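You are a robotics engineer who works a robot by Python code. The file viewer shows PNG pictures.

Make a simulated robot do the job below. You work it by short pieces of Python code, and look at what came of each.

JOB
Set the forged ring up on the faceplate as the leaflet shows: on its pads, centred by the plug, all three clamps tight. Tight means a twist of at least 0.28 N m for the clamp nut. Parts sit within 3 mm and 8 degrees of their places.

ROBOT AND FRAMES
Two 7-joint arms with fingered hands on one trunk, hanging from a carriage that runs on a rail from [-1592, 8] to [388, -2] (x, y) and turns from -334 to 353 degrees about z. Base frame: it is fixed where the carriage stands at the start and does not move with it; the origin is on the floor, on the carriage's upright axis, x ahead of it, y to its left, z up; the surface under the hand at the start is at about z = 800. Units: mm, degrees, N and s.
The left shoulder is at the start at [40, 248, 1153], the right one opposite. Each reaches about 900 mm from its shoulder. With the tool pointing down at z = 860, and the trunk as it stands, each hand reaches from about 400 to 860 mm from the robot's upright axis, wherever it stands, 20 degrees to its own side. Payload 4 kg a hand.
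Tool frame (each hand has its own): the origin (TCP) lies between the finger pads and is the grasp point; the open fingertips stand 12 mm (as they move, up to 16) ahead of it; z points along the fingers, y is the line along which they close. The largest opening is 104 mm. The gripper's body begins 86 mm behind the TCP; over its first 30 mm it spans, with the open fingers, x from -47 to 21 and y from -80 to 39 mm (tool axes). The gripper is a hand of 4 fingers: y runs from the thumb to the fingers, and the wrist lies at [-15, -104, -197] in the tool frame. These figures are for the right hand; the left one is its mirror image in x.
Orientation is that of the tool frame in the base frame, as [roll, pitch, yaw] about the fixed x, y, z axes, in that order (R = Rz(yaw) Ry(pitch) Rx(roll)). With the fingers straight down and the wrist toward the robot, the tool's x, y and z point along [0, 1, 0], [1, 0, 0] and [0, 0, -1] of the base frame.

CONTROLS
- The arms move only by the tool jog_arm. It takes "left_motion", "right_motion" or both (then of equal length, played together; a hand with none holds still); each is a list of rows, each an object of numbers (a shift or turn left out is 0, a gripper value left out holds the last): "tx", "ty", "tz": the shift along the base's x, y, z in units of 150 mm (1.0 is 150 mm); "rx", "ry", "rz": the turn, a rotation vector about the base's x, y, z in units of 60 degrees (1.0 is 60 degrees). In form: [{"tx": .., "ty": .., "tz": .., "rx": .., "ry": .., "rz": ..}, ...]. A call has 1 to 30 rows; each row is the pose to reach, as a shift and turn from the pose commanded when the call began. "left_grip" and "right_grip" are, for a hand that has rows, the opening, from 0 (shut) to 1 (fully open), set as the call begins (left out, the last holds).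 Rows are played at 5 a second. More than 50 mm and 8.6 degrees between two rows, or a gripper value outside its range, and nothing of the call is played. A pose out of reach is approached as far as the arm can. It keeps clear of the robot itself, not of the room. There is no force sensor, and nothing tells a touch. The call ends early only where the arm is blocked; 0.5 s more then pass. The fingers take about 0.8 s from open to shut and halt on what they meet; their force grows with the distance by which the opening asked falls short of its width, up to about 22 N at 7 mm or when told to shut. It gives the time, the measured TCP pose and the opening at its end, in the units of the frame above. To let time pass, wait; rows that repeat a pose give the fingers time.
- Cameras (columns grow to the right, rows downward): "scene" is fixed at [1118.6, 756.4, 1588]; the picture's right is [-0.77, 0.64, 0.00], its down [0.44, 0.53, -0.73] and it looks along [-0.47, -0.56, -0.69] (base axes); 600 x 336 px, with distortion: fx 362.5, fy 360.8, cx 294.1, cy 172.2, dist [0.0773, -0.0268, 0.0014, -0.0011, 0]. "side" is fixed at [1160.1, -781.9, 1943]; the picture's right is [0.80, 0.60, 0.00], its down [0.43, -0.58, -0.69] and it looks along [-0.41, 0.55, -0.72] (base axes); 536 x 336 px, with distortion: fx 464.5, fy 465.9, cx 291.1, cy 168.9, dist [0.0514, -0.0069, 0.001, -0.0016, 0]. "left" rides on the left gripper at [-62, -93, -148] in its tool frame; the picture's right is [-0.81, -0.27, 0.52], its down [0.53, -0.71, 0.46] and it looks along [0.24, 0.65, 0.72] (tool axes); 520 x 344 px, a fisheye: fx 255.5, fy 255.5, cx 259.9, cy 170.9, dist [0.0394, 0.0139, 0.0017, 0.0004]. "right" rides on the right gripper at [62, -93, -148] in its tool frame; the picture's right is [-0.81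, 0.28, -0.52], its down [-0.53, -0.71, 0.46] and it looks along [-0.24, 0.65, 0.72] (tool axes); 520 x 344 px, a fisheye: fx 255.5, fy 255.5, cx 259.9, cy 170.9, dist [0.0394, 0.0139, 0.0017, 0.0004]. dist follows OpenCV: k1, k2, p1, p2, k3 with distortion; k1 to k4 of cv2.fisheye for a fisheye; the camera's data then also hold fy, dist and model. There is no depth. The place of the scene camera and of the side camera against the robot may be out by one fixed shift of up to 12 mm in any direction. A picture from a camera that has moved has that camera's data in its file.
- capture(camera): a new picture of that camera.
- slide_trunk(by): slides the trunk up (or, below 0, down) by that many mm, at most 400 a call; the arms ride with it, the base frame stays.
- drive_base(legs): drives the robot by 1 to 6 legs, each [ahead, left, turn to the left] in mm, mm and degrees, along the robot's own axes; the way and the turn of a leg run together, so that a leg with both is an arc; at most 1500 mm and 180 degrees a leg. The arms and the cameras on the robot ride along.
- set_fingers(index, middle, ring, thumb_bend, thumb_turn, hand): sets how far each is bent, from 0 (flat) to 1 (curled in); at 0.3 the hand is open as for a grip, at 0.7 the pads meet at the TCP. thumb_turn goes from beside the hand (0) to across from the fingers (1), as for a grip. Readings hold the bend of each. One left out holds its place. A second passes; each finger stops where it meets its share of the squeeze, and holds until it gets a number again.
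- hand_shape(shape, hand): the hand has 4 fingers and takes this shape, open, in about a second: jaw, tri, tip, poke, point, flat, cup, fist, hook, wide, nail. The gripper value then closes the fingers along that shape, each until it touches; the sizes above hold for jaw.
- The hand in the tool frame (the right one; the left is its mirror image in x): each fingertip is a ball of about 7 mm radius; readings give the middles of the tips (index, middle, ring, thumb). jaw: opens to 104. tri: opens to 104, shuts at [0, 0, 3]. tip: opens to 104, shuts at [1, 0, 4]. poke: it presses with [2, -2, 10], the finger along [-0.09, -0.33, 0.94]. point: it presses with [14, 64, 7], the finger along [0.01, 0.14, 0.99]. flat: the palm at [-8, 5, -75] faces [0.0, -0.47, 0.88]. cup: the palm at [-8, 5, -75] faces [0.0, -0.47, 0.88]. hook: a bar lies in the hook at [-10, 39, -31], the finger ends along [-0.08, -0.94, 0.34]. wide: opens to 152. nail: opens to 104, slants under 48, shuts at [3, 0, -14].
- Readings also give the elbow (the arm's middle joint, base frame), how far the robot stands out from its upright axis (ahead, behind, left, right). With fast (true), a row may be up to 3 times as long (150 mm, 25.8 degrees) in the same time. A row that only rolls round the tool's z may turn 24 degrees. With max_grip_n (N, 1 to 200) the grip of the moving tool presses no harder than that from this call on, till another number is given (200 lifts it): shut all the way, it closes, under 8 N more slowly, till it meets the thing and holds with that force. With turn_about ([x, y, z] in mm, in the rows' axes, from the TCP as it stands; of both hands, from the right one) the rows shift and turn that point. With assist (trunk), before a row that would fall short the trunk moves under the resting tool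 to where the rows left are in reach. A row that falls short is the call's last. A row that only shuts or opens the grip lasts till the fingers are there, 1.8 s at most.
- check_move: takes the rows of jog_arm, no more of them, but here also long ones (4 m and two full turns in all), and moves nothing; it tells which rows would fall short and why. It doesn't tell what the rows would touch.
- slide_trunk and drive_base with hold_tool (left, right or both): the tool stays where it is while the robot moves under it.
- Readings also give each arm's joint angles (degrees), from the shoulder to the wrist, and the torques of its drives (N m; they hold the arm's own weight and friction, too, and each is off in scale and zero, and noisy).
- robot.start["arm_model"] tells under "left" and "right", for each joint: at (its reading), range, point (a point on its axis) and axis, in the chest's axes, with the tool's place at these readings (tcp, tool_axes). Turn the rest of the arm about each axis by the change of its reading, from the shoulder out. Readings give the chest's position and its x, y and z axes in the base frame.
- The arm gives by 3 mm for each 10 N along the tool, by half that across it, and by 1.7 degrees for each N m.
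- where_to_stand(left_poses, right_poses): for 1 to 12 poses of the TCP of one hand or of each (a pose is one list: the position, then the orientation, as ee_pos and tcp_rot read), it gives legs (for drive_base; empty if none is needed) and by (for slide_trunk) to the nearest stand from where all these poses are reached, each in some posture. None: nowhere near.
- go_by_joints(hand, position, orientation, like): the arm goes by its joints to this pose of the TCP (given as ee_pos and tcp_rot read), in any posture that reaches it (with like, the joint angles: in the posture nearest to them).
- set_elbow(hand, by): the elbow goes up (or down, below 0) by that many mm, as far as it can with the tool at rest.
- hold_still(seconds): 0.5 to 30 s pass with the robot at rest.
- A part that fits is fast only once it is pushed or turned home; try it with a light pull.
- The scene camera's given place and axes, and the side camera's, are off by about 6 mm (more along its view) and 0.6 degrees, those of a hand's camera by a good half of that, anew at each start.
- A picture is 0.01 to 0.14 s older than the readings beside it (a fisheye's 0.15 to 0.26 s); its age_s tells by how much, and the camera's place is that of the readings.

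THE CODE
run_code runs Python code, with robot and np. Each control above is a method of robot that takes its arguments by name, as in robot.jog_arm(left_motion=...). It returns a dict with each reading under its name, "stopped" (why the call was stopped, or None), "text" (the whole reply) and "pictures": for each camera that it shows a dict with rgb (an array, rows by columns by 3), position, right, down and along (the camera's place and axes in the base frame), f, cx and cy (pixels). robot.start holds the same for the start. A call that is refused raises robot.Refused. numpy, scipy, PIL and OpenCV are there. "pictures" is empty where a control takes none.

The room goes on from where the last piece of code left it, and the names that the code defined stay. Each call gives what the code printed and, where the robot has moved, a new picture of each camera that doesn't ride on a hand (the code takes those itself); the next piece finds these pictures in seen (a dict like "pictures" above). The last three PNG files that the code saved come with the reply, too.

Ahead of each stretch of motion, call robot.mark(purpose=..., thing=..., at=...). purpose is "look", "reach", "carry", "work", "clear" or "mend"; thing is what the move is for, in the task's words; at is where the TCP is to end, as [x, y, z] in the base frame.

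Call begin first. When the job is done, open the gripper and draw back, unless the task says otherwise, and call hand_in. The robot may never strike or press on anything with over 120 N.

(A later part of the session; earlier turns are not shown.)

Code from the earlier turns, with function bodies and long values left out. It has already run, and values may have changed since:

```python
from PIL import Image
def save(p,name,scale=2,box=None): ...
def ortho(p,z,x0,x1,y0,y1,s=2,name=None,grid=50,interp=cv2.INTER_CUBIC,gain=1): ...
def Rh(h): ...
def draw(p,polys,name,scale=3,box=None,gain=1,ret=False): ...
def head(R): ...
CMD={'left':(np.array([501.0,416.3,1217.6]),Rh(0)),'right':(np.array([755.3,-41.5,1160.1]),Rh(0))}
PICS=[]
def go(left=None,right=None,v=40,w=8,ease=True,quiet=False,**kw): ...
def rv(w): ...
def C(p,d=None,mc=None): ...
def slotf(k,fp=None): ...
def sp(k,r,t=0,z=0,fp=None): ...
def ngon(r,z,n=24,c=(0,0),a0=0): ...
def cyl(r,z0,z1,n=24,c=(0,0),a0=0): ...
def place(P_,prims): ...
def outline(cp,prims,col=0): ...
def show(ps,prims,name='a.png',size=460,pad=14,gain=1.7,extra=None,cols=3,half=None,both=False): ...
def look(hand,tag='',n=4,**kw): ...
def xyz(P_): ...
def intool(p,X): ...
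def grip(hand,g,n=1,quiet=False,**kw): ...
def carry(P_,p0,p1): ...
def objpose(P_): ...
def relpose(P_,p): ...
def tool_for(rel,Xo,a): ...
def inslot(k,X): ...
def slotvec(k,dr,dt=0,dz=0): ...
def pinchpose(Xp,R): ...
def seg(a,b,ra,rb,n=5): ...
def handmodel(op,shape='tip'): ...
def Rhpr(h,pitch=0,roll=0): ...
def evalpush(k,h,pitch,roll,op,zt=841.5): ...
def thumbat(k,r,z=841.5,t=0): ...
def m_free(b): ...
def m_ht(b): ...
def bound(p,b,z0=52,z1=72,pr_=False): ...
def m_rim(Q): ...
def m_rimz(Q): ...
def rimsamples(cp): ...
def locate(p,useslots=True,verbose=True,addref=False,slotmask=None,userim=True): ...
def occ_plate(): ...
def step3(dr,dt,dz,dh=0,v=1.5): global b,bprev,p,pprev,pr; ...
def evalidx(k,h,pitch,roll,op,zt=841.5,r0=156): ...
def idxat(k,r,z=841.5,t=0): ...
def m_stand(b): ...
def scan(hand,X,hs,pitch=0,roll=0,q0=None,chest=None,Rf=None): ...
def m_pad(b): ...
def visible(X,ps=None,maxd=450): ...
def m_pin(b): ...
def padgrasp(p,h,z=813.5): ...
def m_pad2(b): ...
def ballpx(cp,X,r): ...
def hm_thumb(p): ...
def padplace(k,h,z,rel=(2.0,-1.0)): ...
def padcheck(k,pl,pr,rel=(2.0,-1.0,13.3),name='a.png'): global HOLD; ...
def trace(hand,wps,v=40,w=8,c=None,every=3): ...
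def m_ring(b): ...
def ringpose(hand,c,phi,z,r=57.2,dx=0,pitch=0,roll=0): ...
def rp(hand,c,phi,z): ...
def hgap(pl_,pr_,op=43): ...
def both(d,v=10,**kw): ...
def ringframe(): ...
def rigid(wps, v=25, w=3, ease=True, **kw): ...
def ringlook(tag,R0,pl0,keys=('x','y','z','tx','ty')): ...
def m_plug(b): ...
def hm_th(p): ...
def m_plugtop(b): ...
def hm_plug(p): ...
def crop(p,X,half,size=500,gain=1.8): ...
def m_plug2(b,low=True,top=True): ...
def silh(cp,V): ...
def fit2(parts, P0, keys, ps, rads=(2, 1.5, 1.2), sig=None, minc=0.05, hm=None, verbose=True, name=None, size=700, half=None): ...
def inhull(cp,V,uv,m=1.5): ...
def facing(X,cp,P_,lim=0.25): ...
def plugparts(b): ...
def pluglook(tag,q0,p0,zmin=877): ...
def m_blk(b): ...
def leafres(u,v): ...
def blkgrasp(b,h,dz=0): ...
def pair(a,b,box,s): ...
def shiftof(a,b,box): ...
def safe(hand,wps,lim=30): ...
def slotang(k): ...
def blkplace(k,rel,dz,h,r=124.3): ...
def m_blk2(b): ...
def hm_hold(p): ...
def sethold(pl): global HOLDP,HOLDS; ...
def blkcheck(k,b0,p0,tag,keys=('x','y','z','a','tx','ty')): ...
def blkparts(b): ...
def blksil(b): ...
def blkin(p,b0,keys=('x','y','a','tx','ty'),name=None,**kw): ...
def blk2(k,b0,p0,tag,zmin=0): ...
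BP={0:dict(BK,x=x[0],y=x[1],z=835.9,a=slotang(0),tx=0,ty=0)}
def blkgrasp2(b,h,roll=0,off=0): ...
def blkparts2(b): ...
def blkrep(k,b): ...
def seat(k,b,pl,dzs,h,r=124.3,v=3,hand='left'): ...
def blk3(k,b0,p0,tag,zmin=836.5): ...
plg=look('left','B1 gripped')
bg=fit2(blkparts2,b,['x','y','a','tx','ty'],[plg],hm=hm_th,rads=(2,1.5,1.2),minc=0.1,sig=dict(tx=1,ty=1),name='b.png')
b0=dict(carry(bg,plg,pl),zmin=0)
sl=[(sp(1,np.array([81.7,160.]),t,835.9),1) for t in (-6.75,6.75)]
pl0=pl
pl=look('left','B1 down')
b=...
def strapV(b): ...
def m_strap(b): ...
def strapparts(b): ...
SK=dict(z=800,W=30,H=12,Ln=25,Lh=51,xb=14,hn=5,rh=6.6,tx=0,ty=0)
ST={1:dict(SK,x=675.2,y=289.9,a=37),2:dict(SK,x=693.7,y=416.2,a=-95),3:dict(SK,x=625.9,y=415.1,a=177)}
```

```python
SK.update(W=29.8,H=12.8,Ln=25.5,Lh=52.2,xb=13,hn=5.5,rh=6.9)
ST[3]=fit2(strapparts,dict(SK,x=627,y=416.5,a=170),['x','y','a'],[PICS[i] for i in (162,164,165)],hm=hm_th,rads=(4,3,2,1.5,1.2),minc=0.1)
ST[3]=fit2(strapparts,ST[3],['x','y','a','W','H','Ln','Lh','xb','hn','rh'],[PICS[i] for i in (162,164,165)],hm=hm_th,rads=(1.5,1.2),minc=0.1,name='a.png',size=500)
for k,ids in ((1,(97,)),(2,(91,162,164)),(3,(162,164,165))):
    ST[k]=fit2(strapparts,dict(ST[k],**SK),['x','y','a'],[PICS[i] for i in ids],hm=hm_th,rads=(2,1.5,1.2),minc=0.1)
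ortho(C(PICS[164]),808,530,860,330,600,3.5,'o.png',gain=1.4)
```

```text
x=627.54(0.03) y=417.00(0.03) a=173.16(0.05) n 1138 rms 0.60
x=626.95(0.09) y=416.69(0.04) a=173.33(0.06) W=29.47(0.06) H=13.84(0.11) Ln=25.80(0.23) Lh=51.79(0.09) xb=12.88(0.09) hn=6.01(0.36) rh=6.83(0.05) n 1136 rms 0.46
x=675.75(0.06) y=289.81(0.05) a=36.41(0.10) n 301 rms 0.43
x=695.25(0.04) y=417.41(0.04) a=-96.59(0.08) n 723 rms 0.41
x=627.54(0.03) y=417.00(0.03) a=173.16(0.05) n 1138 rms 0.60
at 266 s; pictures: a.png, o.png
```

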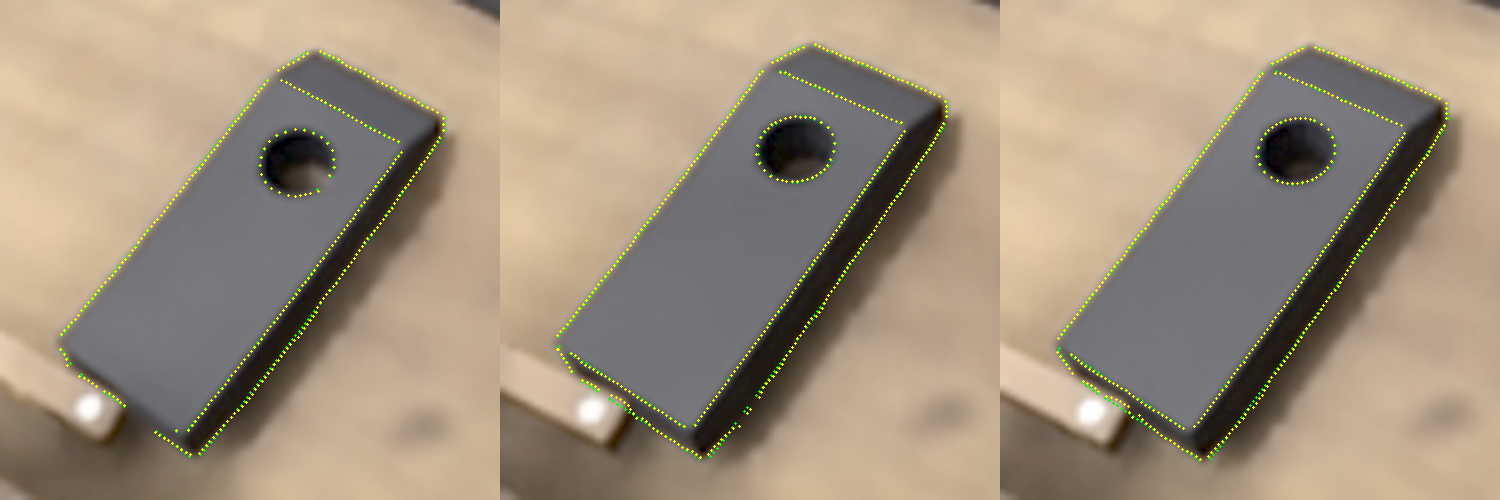

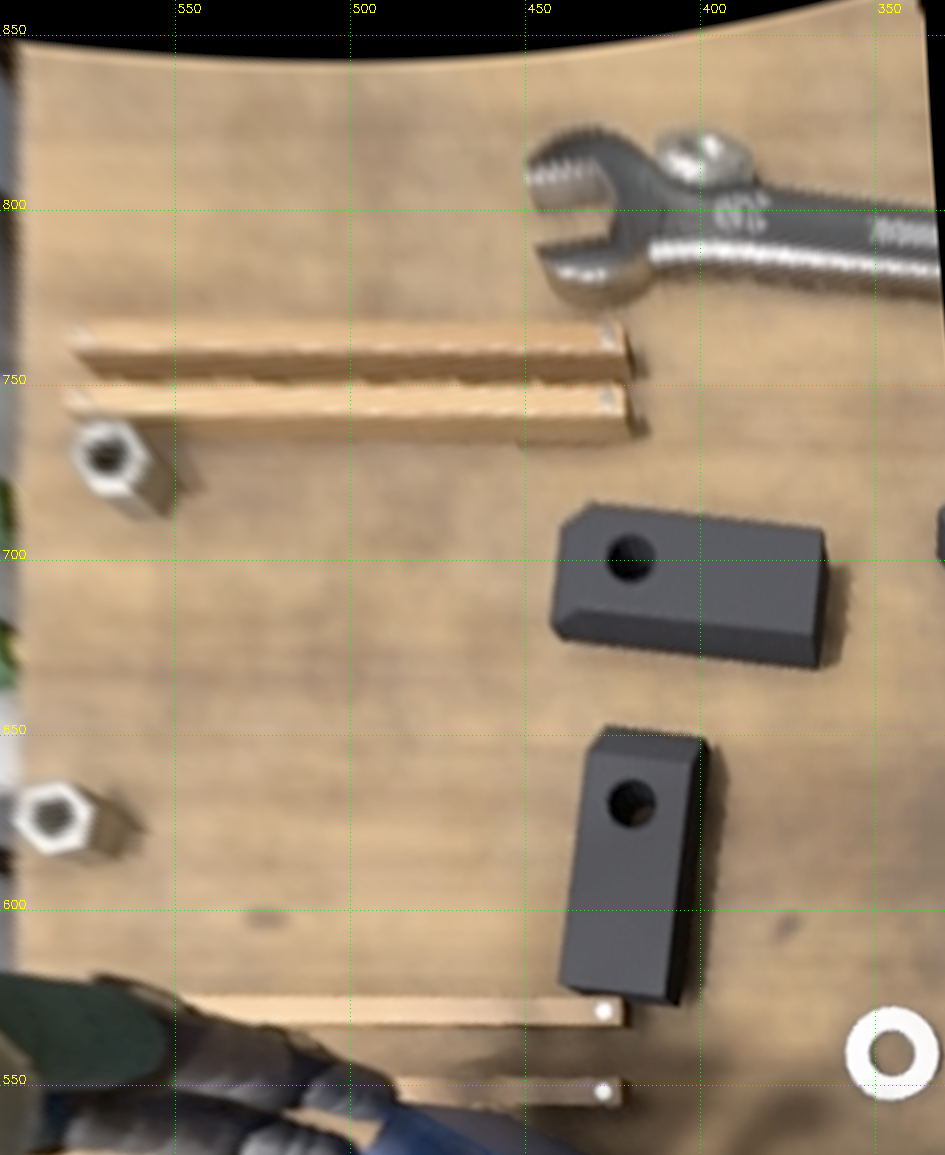

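```python
X,R=CMD['left']; BP[1]=dict(b,z=835.9,tx=0,ty=0)
def strapgrasp(s,side,z=812.6,xg=16.0):
    # side -1: nose toward tool -x
    h=s['a']-90 if side<0 else s['a']+90; o,Ro=objpose(s); c=o+Ro@np.array([xg,0,0]); R=Rh(h)
    return (np.array([c[0],c[1],z])+R[:,1]*0.6,R)
G=strapgrasp(ST[3],-1); print(G[0],head(G[1]))
wp=[(X+[0,0,12],R,10),(X+[-4,10,42],R,22),((600,300,895),58),(G[0]+[0,-8,45],G[1]),(G[0]+[0,0,22],G[1],15)]
print(safe('left',wp+[G]))
go(left=[(X+[0,0,-1.9],R)],v=2,ease=False,quiet=True)
robot.mark(purpose='clear',thing='third blue block',at=[float(v) for v in wp[1][0]])
grip('left',0.52,quiet=True)
go(left=wp[:2],ease=False,quiet=True)
robot.mark(purpose='reach',thing='first strap',at=[float(v) for v in G[0]])
go(left=wp[2:],v=42,left_grip=0.42)
pA=look('left','over S3',addref=True)
s=fit2(strapparts,ST[3],['x','y','a'],[pA],hm=hm_th,rads=(3,2,1.5,1.2),minc=0.1,name='a.png'); print(intool(pA,xyz(s)))
save(pA,'l.png')
```

```text
[611.72 419.5  812.6 ] 83.16078763591106
156.54183935350764
t 271.3 left [611.1 419.6 835.2] h 83.1 open 42.0 err [-0.62  0.1   0.6 ] [ 0.04  0.3  -0.06] 
     q [33.1, 54.9, -53.0, 98.8, 26.8, -100.3, 118.2] elb [289.6, 501.2, 1098.4] chest [121.3, -0.1, 1261.6] 
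     tips [[-8.6, 28.1, 4.3], [9.1, 28.4, 4.3], [25.1, -6.1, -55.0], [-0.9, -28.7, 1.7]] turn [90.0, -70.0]
pic 169 tex 85 edges 0 rms 0.53 tool [611.81 419.89 835.51] -cmd [0.08 0.39 0.91] sd [0.05 0.06 0.05] rot [ 0.02  0.34 -0.01]
x=626.86(0.06) y=417.15(0.04) a=172.99(0.18) n 255 rms 0.82
[-15.48  -0.91  35.41]
at 271 s; pictures: scene, side, a.png, l.png
```

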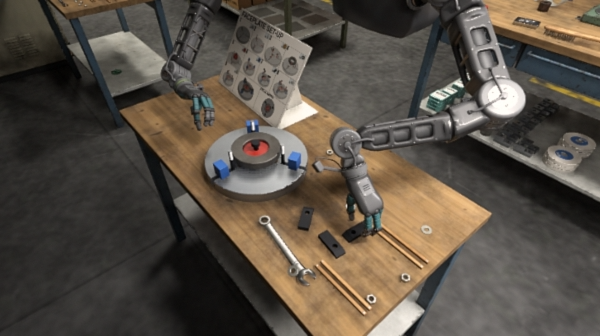

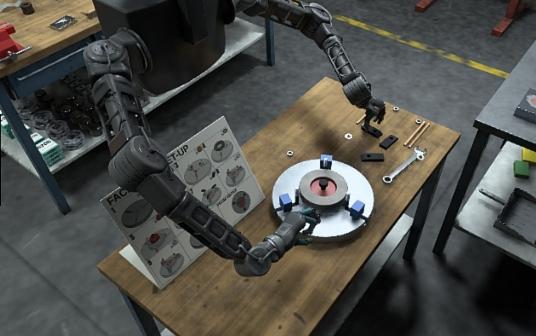

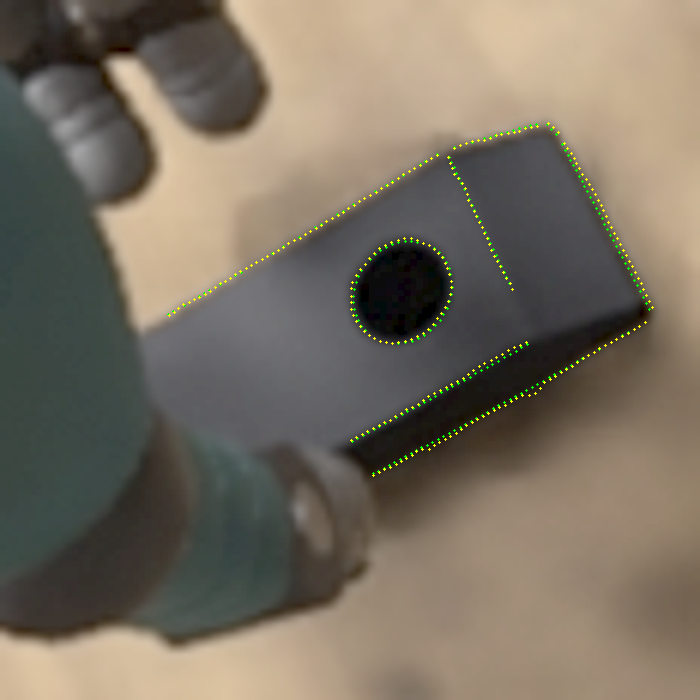

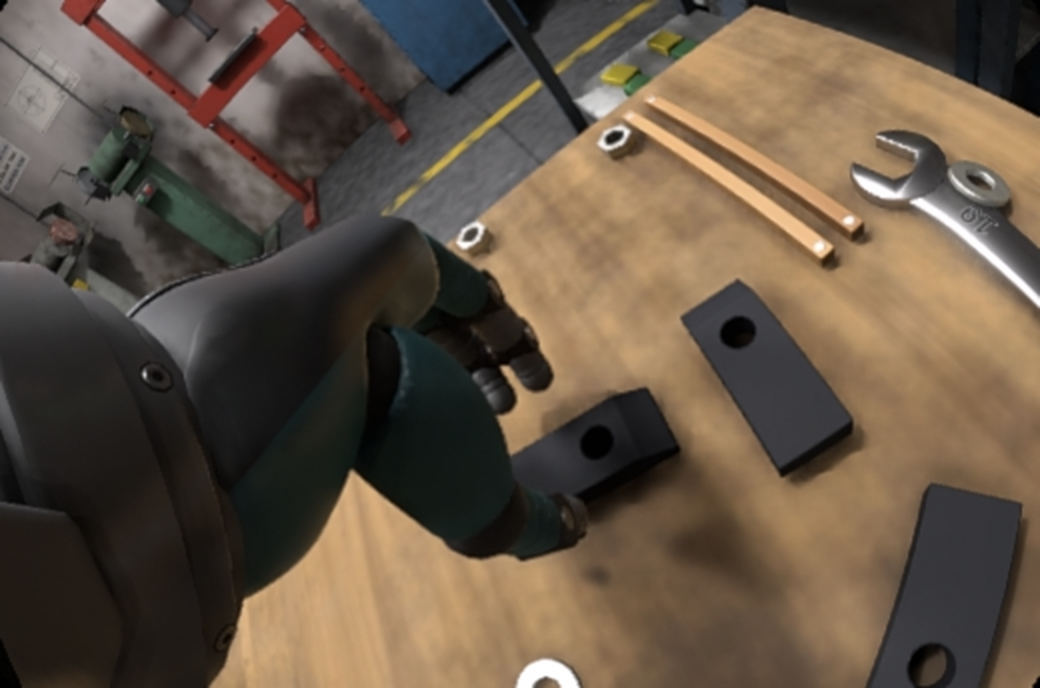

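```python
def m_stud(b): return place(b,[(np.r_[cyl(b['r'],b.get('z0',64),b['L']-b['c'],32),ngon(b['r']-b['c'],b['L'],32)],'hull')])
def studparts(b):
    V=m_stud(b)[0][0]; V2=place(b,[(cyl(b['r'],22,64,32),0)])[0][0]
    return [(V,'hull',lambda X,uv,cp,P_:X[:,2]>P_['z']+66,None),(V2,'hull',lambda X,uv,cp,P_:(X[:,2]>P_['z']+24)&(X[:,2]<P_['z']+60)&bool(P_.get('low',1)),None)]
SD={}
for k,ids in ((1,(126,127,166,168)),(2,(126,127,146,151,155)),(0,(146,150,152,155,163))):
    x=sp(k,87.5,0,813.9); SD[k]=fit2(studparts,dict(x=x[0],y=x[1],z=813.9,r=5.9,L=94,c=1.0,tx=0,ty=0,low=0),['x','y','L','r'],[PICS[i] for i in ids],hm=hm_th,rads=(2.5,1.5,1.2),minc=0.1,name='p%d.png'%k,size=300); print(k,inslot(k,xyz(SD[k])))
Image.fromarray(np.vstack([np.pad(a,((0,0),(0,1500-a.shape[1]),(0,0))) for a in [np.array(Image.open('p%d.png'%k)) for k in range(3)]])).save('a.png')
s=fit2(strapparts,s,['x','y','a','W','H','Ln','Lh','hn'],[PICS[i] for i in (162,164,169)],hm=hm_th,rads=(1.5,1.2),minc=0.1)
s2=fit2(strapparts,ST[2],['x','y','a','W','H','Ln','Lh','hn'],[PICS[i] for i in (91,162,164,169)],hm=hm_th,rads=(1.5,1.2),minc=0.1)
```

```text
x=613.64(0.04) y=107.61(0.05) L=93.90(0.10) r=5.75(0.03) n 249 rms 0.76
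1 [ 87.37   0.88 813.9 ]
x=613.12(0.04) y=-44.80(0.15) L=94.40(0.09) r=5.55(0.04) n 287 rms 0.76
2 [ 88.95   0.29 813.9 ]
x=745.45(0.05) y=33.48(0.13) L=96.14(0.19) r=5.58(0.05) n 221 rms 0.74
0 [ 87.72   1.75 813.9 ]
x=626.87(0.05) y=416.69(0.04) a=173.35(0.06) W=29.42(0.05) H=13.89(0.08) Ln=26.00(0.09) Lh=51.72(0.07) hn=5.80(0.17) n 988 rms 0.46
x=694.89(0.04) y=417.38(0.08) a=-96.54(0.06) W=29.74(0.05) H=13.25(0.06) Ln=25.48(0.25) Lh=52.15(0.09) hn=5.83(0.35) n 1072 rms 0.52
at 271 s; pictures: p2.png, p0.png, a.png
```

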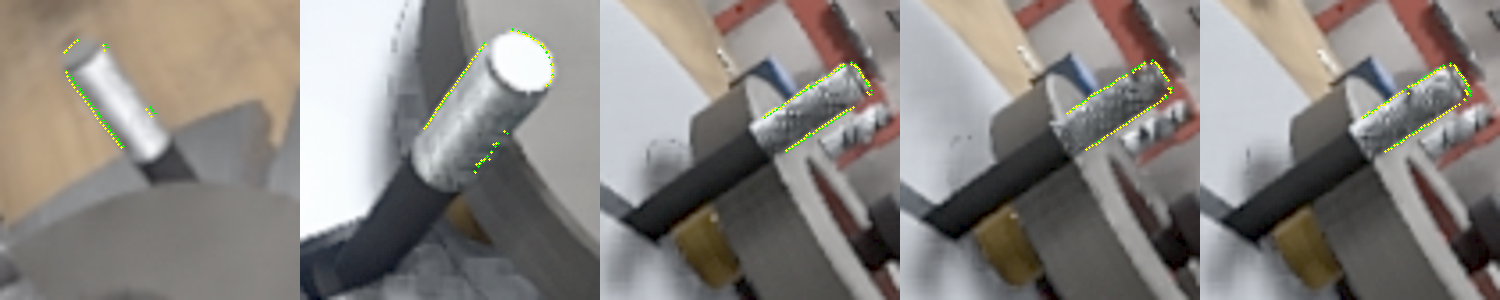

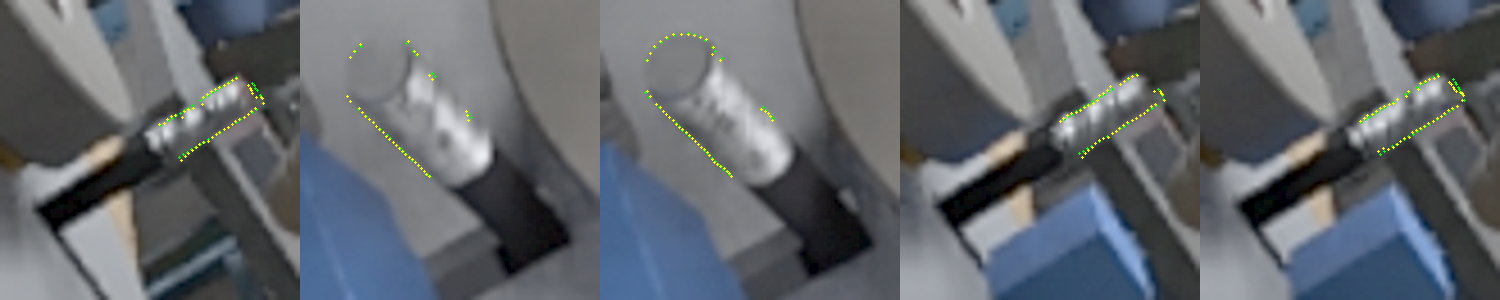

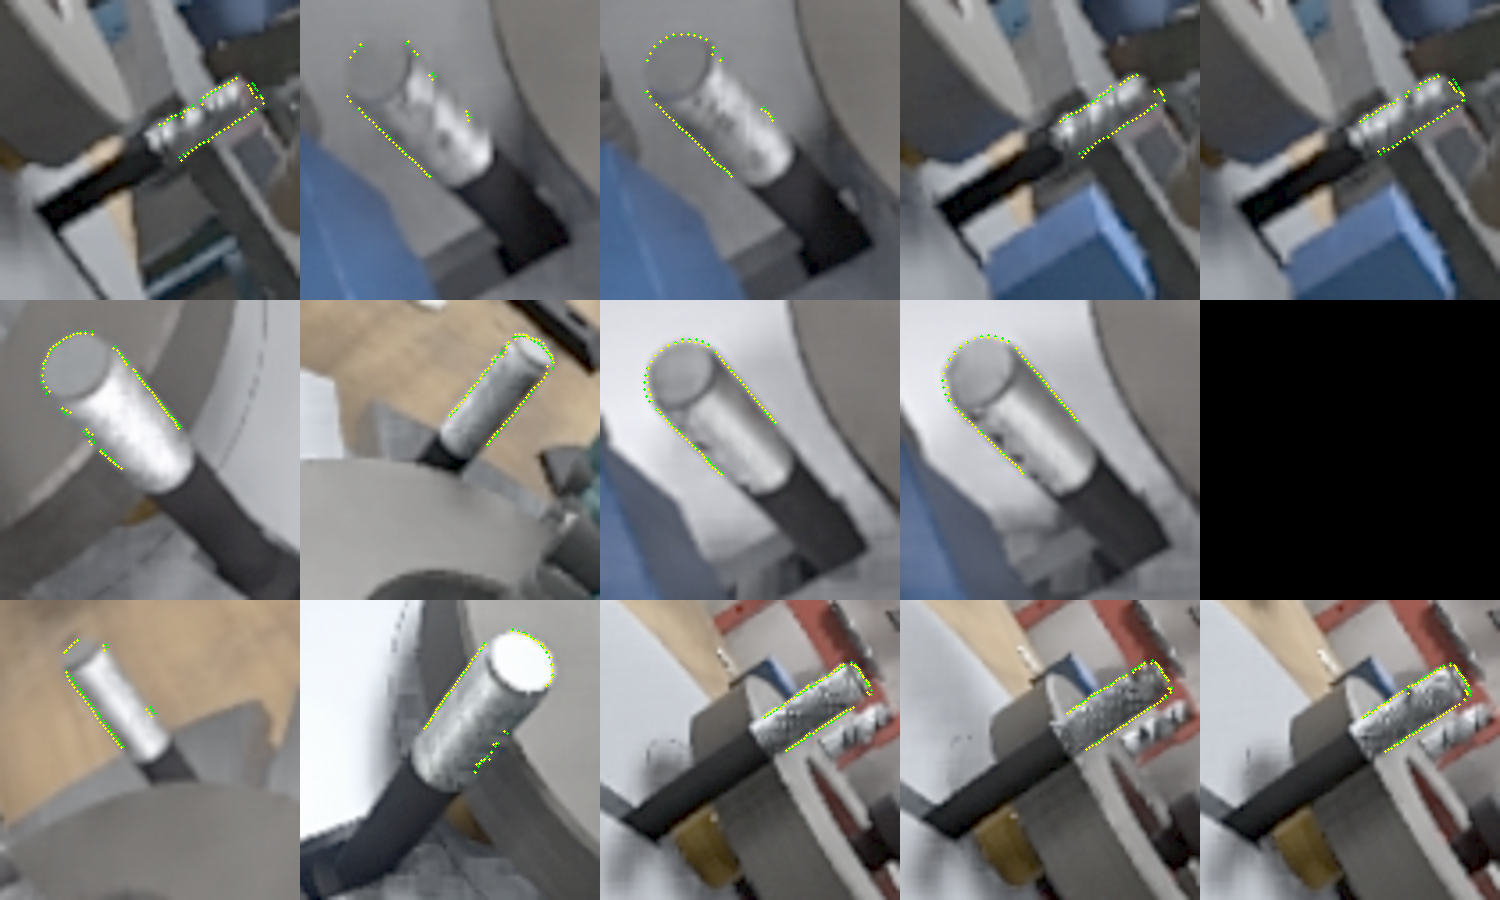

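```python
SK.update(W=29.6,H=13.6,Ln=25.8,Lh=51.9,hn=5.8)
SD[0]=fit2(studparts,dict(SD[0],L=94,r=5.75,y=32),['x','y'],[PICS[i] for i in (150,152)],hm=hm_th,rads=(2.5,1.5,1.2),minc=0.1); print(inslot(0,xyz(SD[0])))
for k in SD: SD[k].update(L=94,r=5.8)
ST[3]=dict(s,**SK); ST[2]=dict(s2,**SK)
G=strapgrasp(ST[3],-1,z=812.4); G=(G[0]-[0.1,0.3,0],G[1])
go(left=[(*G,9)],quiet=True)
grip('left',0,max_grip_n=10)
plg=look('left','S3 gripped')
sg=fit2(strapparts,ST[3],['x','y','a'],[plg],hm=hm_th,rads=(3,2,1.5,1.2),minc=0.1,name='b.png'); rel=relpose(sg,plg); print(rel[0])
def strapplace(k,rel,z): return tool_for(rel,[SD[k]['x'],SD[k]['y'],z],slotang(k))
T=strapplace(1,rel,913); print(T[0],head(T[1]))
X,R=CMD['left']
wp=[(X+[2,0,25],R,15),(X+[0,-60,80],rv([0,0,-12])@R),(T[0]+[-8,40,12],rv([0,0,6])@T[1]),(T[0]+[0,0,7],T[1],15),(*T,6)]
print(safe('left',wp))
robot.mark(purpose='carry',thing='first strap over stud 1',at=[float(v) for v in T[0]-[0,0,37]])
go(left=wp,v=40)
def strapcheck(k,s0,p0,tag,keys=('x','y','a','tx','ty'),useR=False,nohole=False):
    pl=look('left',tag); pr=look('right',tag); sethold(pl)
    s=fit2(strapparts,dict(carry(s0,p0,pl),nohole=nohole),list(keys),[pl,pr] if useR else [pl],hm=hm_hold,rads=(3,2,1.5,1.2),minc=0.1,sig=dict(tx=2,ty=2,z=0.7))
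    u,v=slotf(k)[1:]; t=np.array([s['tx'],s['ty'],0]); d=xyz(s)-xyz(SD[k])
    print('hole-stud r %.2f t %.2f z %.1f yaw %.2f tilt rad %.2f tang %.2f'%(d@u,d@v,s['z'],(s['a']-slotang(k)+180)%360-180,t@u,t@v),'in tool',intool(pl,xyz(s)))
    show([pl,pr],m_strap(s)+m_stud(SD[k]),'a.png',both=True,cols=2,size=600); return s,pl,pr
s,pl,pr=strapcheck(1,sg,plg,'S3 over stud')
```

```text
x=745.88(0.06) y=31.72(0.14) n 80 rms 0.66
[ 88.17  -0.   813.9 ]
t 274.2 left [610.4 417.2 811.8] h 83.1 open 25.5 err [-0.55 -1.64 -0.6 ] [-0.06  0.31 -0.25] 
     q [31.8, 53.3, -53.8, 96.3, 25.2, -98.0, 118.9] elb [290.9, 494.7, 1089.8] chest [121.4, -0.2, 1261.6] 
     tips [[-8.1, 20.6, 4.2], [8.1, 20.5, 4.1], [24.5, -7.6, -60.2], [0.1, -19.9, 3.1]] turn [90.0, -70.0]
pic 170 tex 102 edges 0 rms 0.58 tool [610.8  418.36 812.2 ] -cmd [-0.14 -0.48 -0.2 ] sd [0.04 0.04 0.03] rot [-0.04  0.3  -0.23]
x=626.95(0.05) y=416.37(0.04) a=172.80(0.22) n 232 rms 0.71
[-16.33  -0.02  12.12]
[605.53 121.71 925.2 ] 30.033615825584825
157.22113287306405
t 277.7 left [604.2 120.8 925.1] h 30.2 open 25.2 err [-1.33 -0.91 -0.1 ] [-0.22 -0.21  0.17] 
     q [47.1, 34.1, -68.2, 116.4, 19.0, -105.7, 93.8] elb [377.7, 405.3, 1078.8] chest [120.3, -0.7, 1261.7] 
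     tips [[-8.1, 20.6, 4.2], [8.5, 20.5, 4.1], [26.3, -5.1, -65.4], [0.1, -19.9, 3.1]] turn [260.0, -70.0]
pic 171 tex 101 edges 100 rms 0.64 tool [605.43 120.51 925.09] -cmd [-0.11 -1.21 -0.12] sd [0.07 0.07 0.05] rot [-0.19 -0.17  0.2 ]
pic 172 tex 27 edges 119 rms 0.91 tool [ 733.64 -137.47  898.89] -cmd [-1.36  0.53  0.89] sd [0.17 0.14 0.08] rot [ 0.03  0.13 -0.  ]
x=613.13(0.07) y=106.20(0.07) a=120.77(0.25) tx=-1.55(0.37) ty=1.64(0.43) n 227 rms 0.73
hole-stud r -0.96 t 1.14 z 913.0 yaw 1.05 tilt rad 2.19 tang 0.53 in tool [-16.24  -0.54  12.12]
at 278 s; pictures: scene, side, b.png, a.png
```

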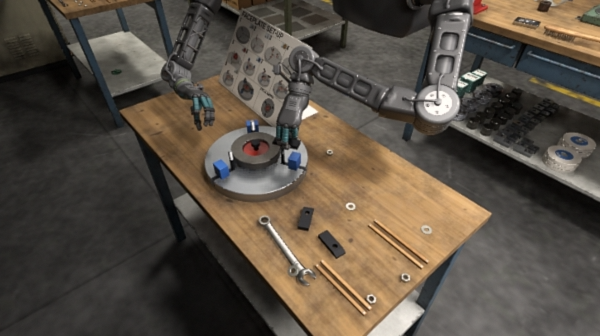

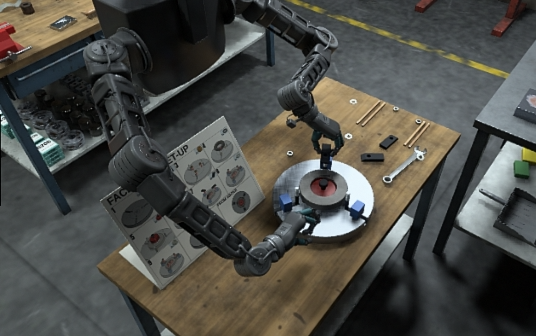

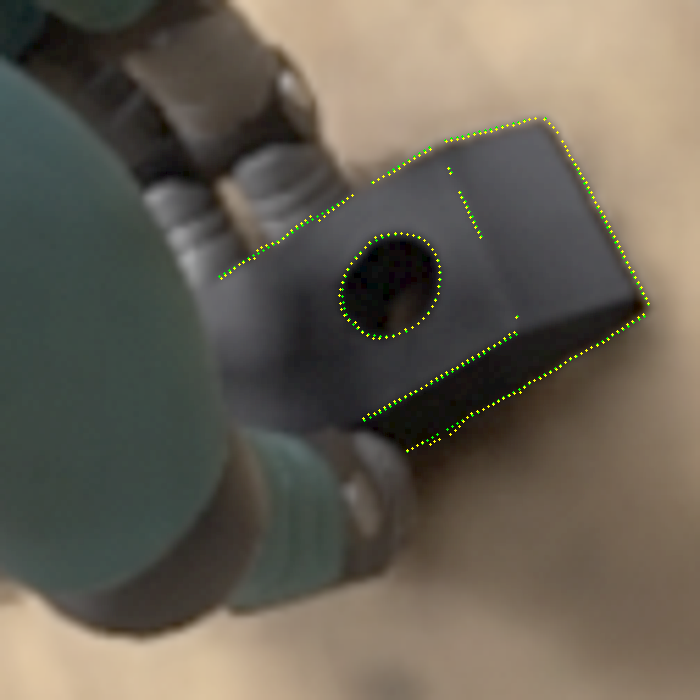

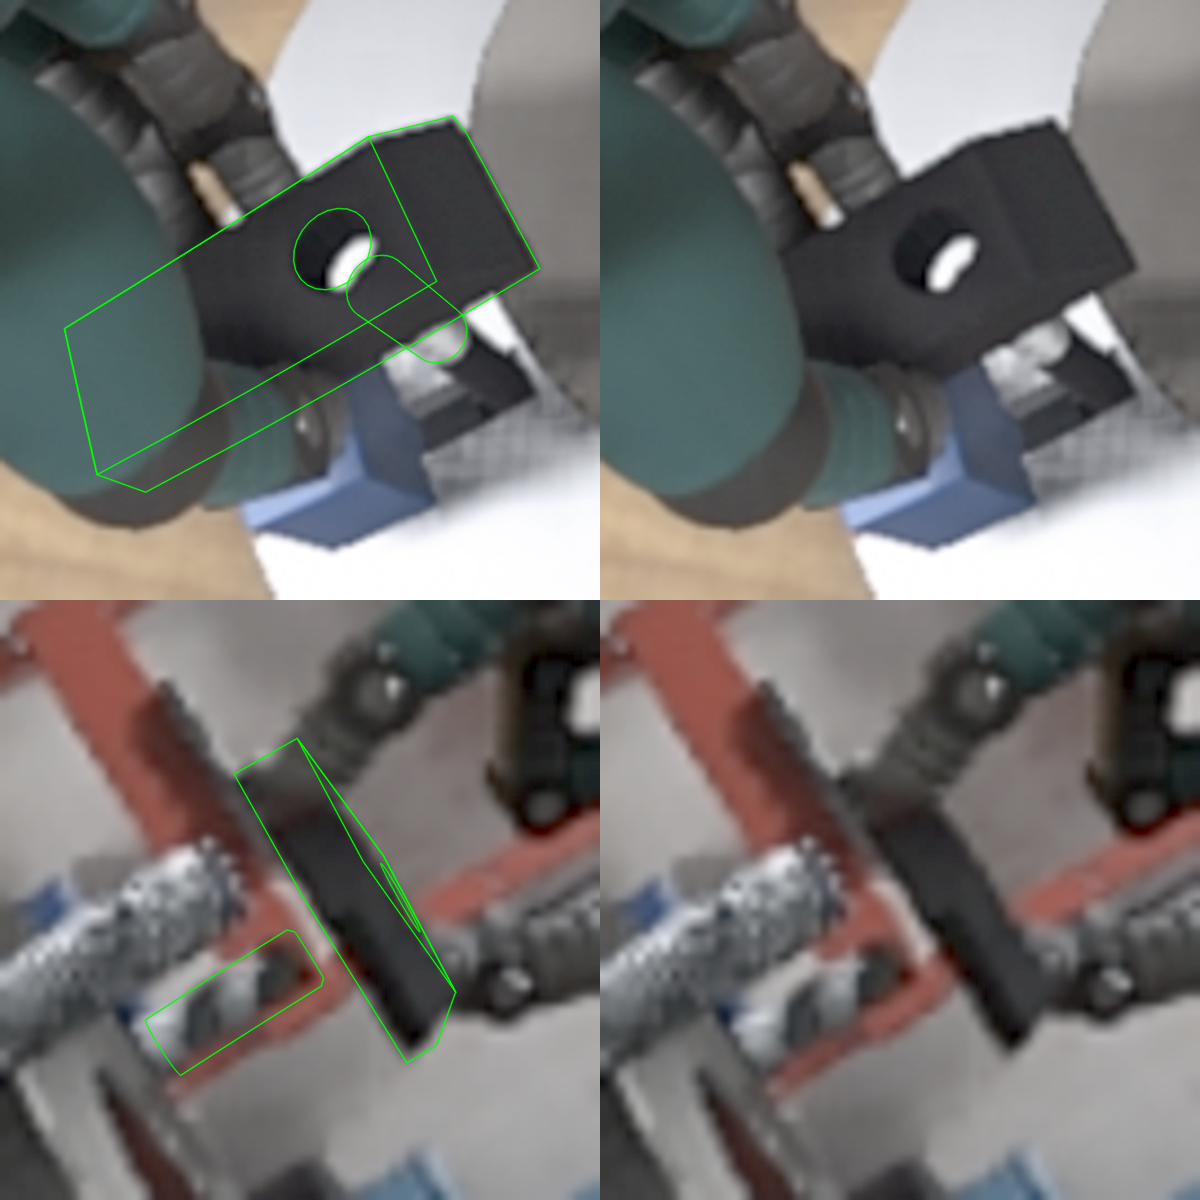

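```python
X,R=CMD['left']; d=slotvec(1,1.0,-0.95,0); R2=rv([0,0,-0.6])@R
go(left=[(X+d+[0,0,-2.5],R2,3),(X+d+[0,0,-12],R2,4)],v=3)
s,pl,pr=strapcheck(1,s,pl,'S3 on stud',nohole=True)
```

```text
t 279.4 left [604.9 123.3 914.3] h 29.7 open 25.5 err [-0.96  0.25  1.1 ] [0.17 0.12 0.27] 
     q [46.3, 34.4, -68.7, 115.5, 18.4, -104.1, 93.3] elb [373.8, 408.8, 1075.0] chest [120.4, -0.7, 1261.7] 
     tips [[-8.9, 18.8, 4.1], [8.5, 20.5, 4.1], [25.9, -4.2, -66.0], [0.5, -21.4, 3.4]] turn [260.0, -70.0]
pic 173 tex 96 edges 89 rms 0.55 tool [606.   123.18 913.14] -cmd [ 0.13  0.13 -0.07] sd [0.06 0.07 0.05] rot [0.15 0.19 0.3 ]
pic 174 tex 26 edges 119 rms 0.85 tool [ 733.6  -137.51  898.82] -cmd [-1.4   0.49  0.82] sd [0.17 0.14 0.08] rot [0.05 0.12 0.  ]
x=612.96(0.08) y=108.66(0.08) a=118.06(0.25) tx=-0.55(0.39) ty=0.51(0.48) n 190 rms 0.80
hole-stud r 1.26 t 0.07 z 900.9 yaw -1.66 tilt rad 0.71 tang 0.23 in tool [-16.17  -1.12  12.12]
at 279 s; pictures: scene, side, a.png
```

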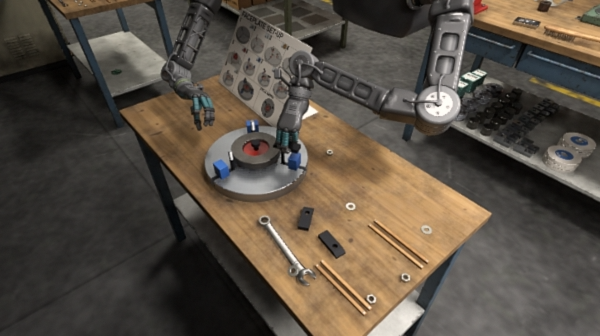

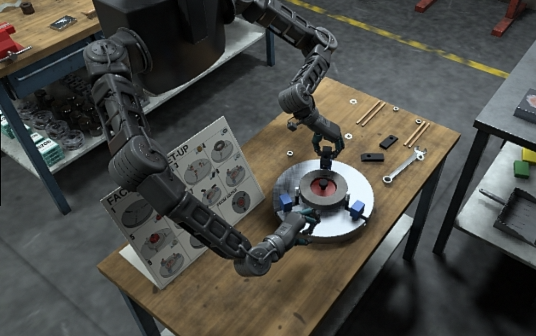

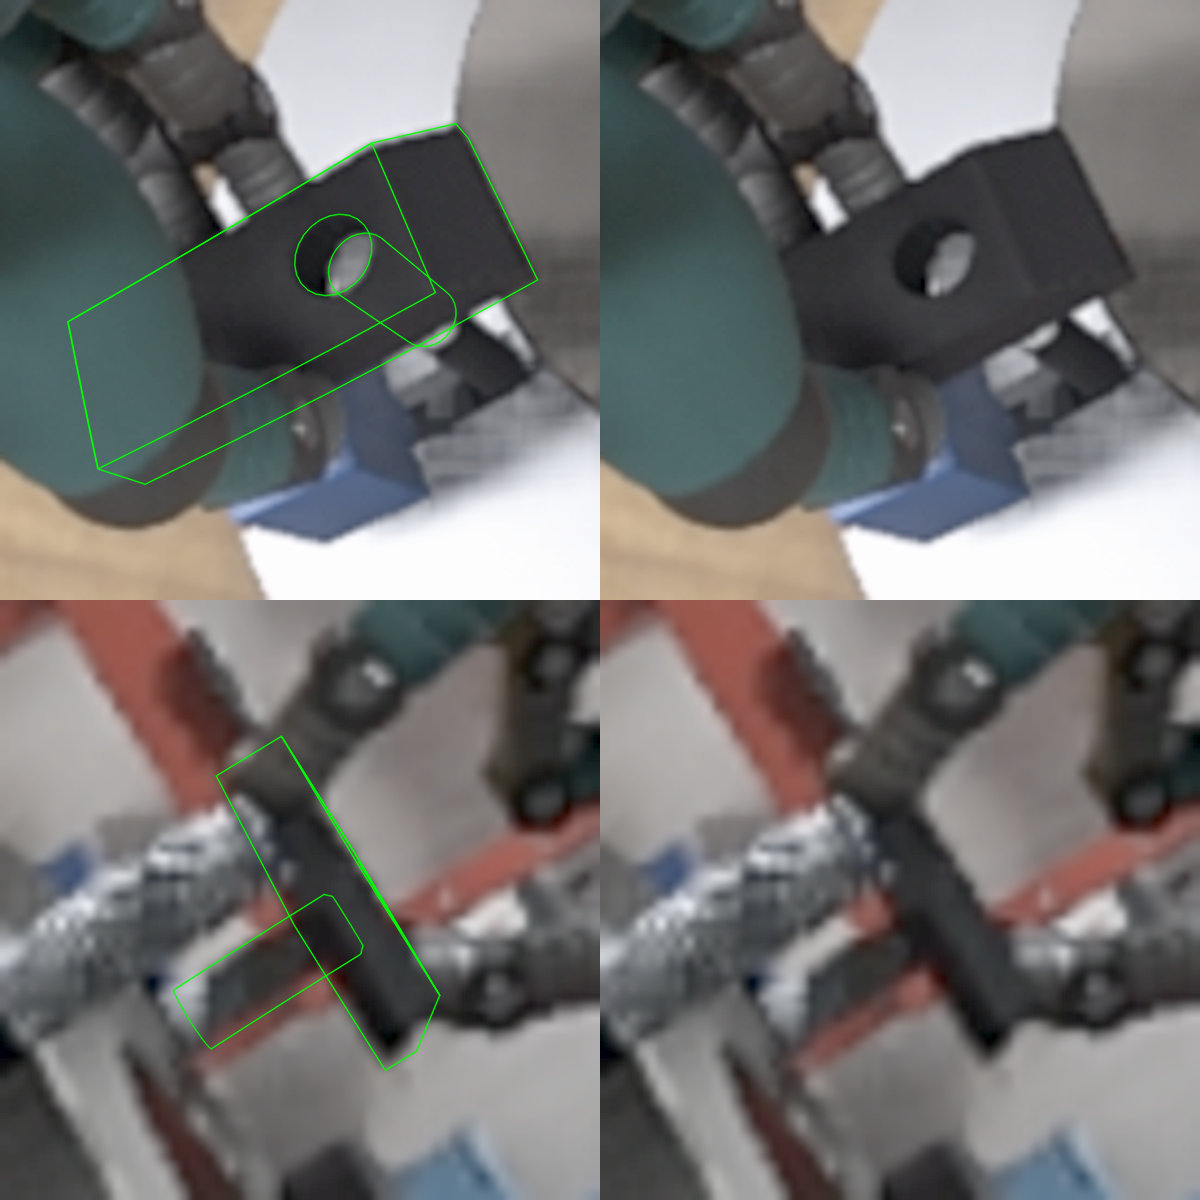

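```python
X,R=CMD['left']; d=slotvec(1,-0.8,0.4,0); R2=rv([0,0,0.6])@R
go(left=[(X+d+[0,0,-5],R2,4),(X+d+[0,0,-24.6],R2,5)],v=4)
s,pl,pr=strapcheck(1,s,pl,'S3 down',nohole=True)
```

```text
t 281.3 left [605.4 121.4 888.1] h 30.1 open 25.5 err [-0.51 -0.76 -0.5 ] [0.25 0.17 0.07] 
     q [44.4, 33.8, -70.0, 113.3, 16.0, -101.9, 94.5] elb [368.6, 403.0, 1066.3] chest [120.4, -0.7, 1261.7] 
     tips [[-8.9, 18.8, 4.1], [8.5, 20.5, 4.1], [25.9, -4.2, -66.0], [-0.8, -20.7, 3.2]] turn [260.0, -70.0]
pic 175 tex 80 edges 77 rms 0.62 tool [605.31 121.55 888.27] -cmd [-0.6  -0.61 -0.33] sd [0.07 0.07 0.06] rot [0.11 0.19 0.18]
pic 176 tex 28 edges 117 rms 0.93 tool [ 733.61 -137.53  898.95] -cmd [-1.39  0.47  0.95] sd [0.17 0.15 0.08] rot [ 0.01  0.13 -0.02]
x=612.61(0.07) y=106.76(0.08) a=119.48(0.28) tx=-1.88(0.46) ty=2.29(0.53) n 155 rms 0.69
hole-stud r -0.23 t 1.31 z 876.0 yaw -0.24 tilt rad 2.92 tang 0.50 in tool [-16.56  -1.09  12.12]
at 281 s; pictures: scene, side, a.png
```

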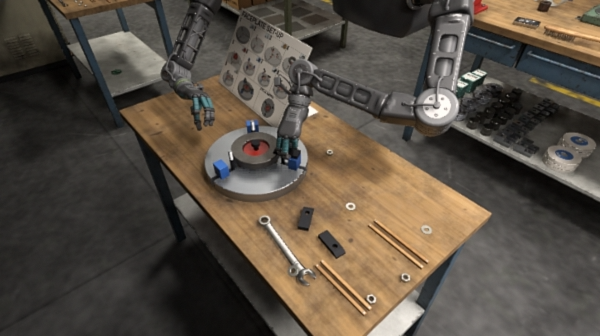

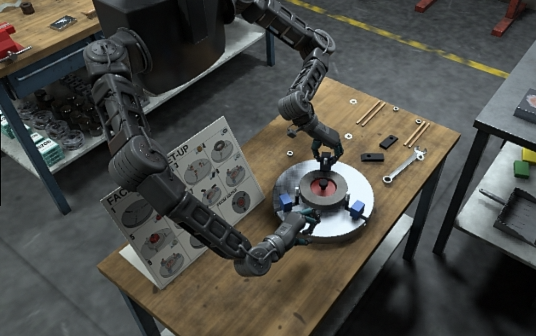

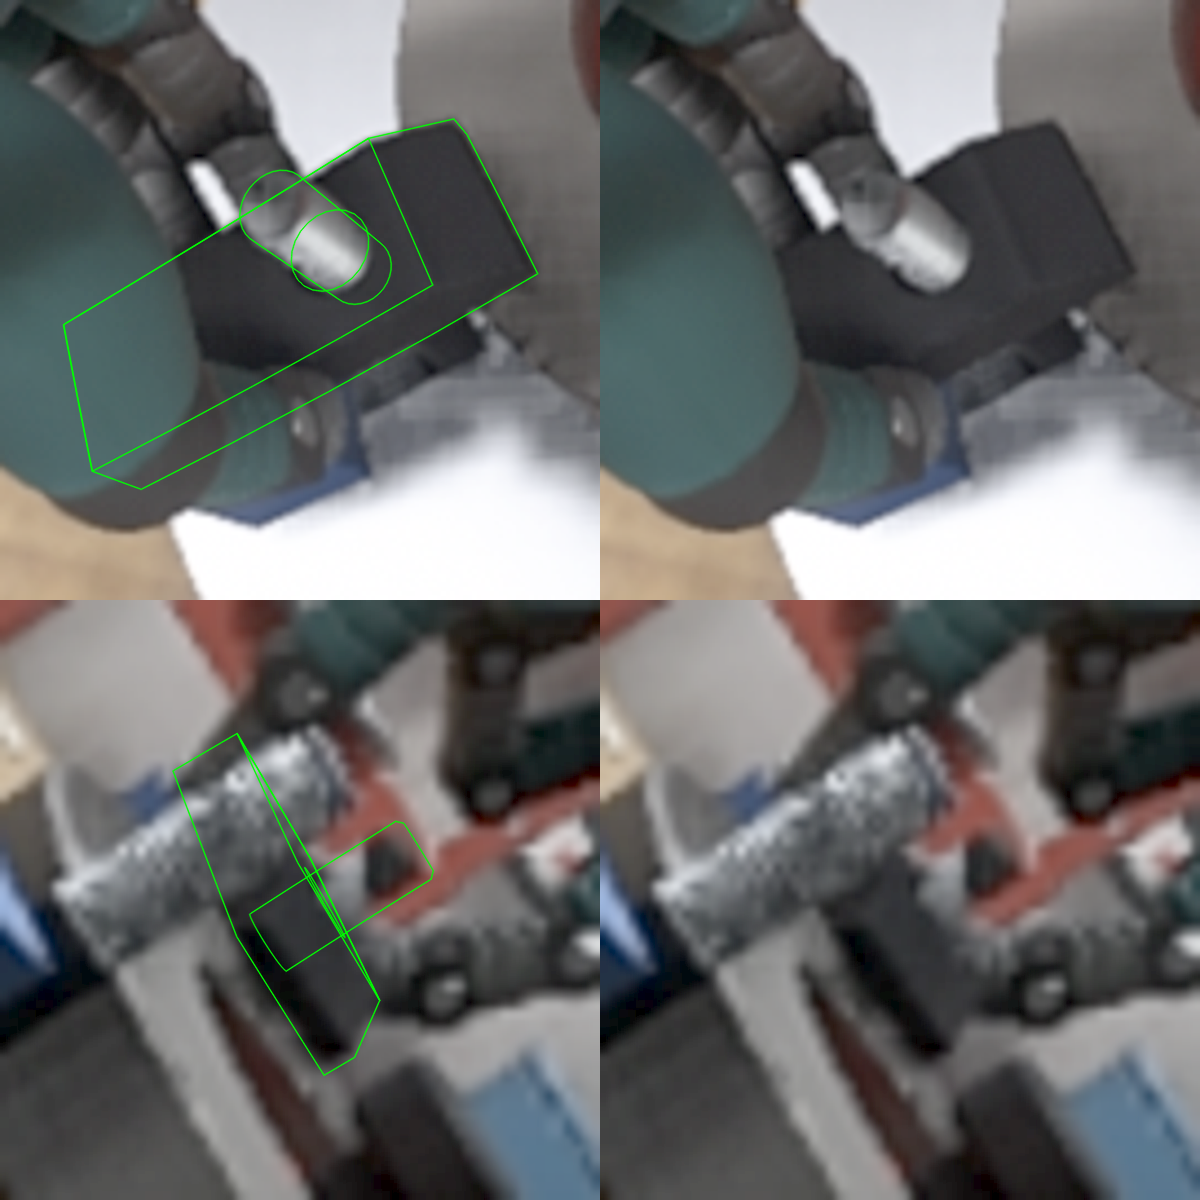

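```python
X,R=CMD['left']; d=slotvec(1,0,-1.2,-0.4)
G=strapgrasp(ST[2],+1,z=812.4); print(G[0],head(G[1])); X=X+d
wp=[(X+[0,0,12],R,10),(X+[0,8,42],R,22),((660,290,900),8),(G[0]+[-2,-8,45],G[1]),(G[0]+[0,0,22],G[1],15)]
print(safe('left',wp+[G]))
go(left=[(X,R)],v=1.5,ease='soft',quiet=True)
robot.mark(purpose='clear',thing='first strap',at=[float(v) for v in wp[1][0]])
grip('left',0.42,quiet=True)
pl0=pl; pl=look('left','S3 released')
SP1=fit2(strapparts,dict(s,z=876,tx=0,ty=0),['x','y','a'],[pl],hm=hm_th,rads=(3,2,1.5,1.2),minc=0.1,name='b.png'); print(inslot(1,xyz(SP1)),SP1['a']-slotang(1))
assert abs(inslot(1,xyz(SP1))[1])<2
go(left=wp[:2],ease=False,quiet=True)
robot.mark(purpose='reach',thing='second strap',at=[float(v) for v in G[0]])
go(left=wp[2:],v=42)
pA=look('left','over S2',addref=True)
s=fit2(strapparts,ST[2],['x','y','a'],[pA],hm=hm_th,rads=(3,2,1.5,1.2),minc=0.1,name='a.png'); print(intool(pA,xyz(s)))
save(pA,'l.png')
```

```text
[693.66 401.41 812.4 ] -6.544289262282267
149.25612567255882
pic 177 tex 73 edges 77 rms 0.58 tool [607.16 122.36 887.94] -cmd [ 0.21 -0.4  -0.27] sd [0.07 0.07 0.06] rot [0.12 0.15 0.18]
x=614.74(0.05) y=107.76(0.05) a=119.42(0.18) n 203 rms 0.76
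[ 86.97  -0.15 876.  ] -0.30098759017968746
t 287.0 left [693.9 400.1 833.2] h -6.6 open 43.3 err [ 0.24 -1.31 -1.2 ] [ 0.12  0.19 -0.06] 
     q [43.7, 66.0, -66.6, 90.4, 54.3, -36.4, 28.0] elb [278.0, 530.7, 1158.3] chest [120.4, -0.6, 1261.5] 
     tips [[-9.0, 28.3, 4.1], [8.9, 29.3, 4.3], [24.7, -7.2, -57.0], [0.4, -30.4, 2.5]] turn [110.0, -170.0]
pic 178 tex 106 edges 0 rms 0.55 tool [693.71 400.21 834.29] -cmd [ 0.05 -1.21 -0.11] sd [0.04 0.06 0.04] rot [ 0.08  0.2  -0.01]
x=694.67(0.09) y=417.27(0.07) a=-96.45(0.17) n 187 rms 0.49
[17.02 -0.87 34.31]
at 287 s; pictures: scene, side, b.png, a.png, l.png
```

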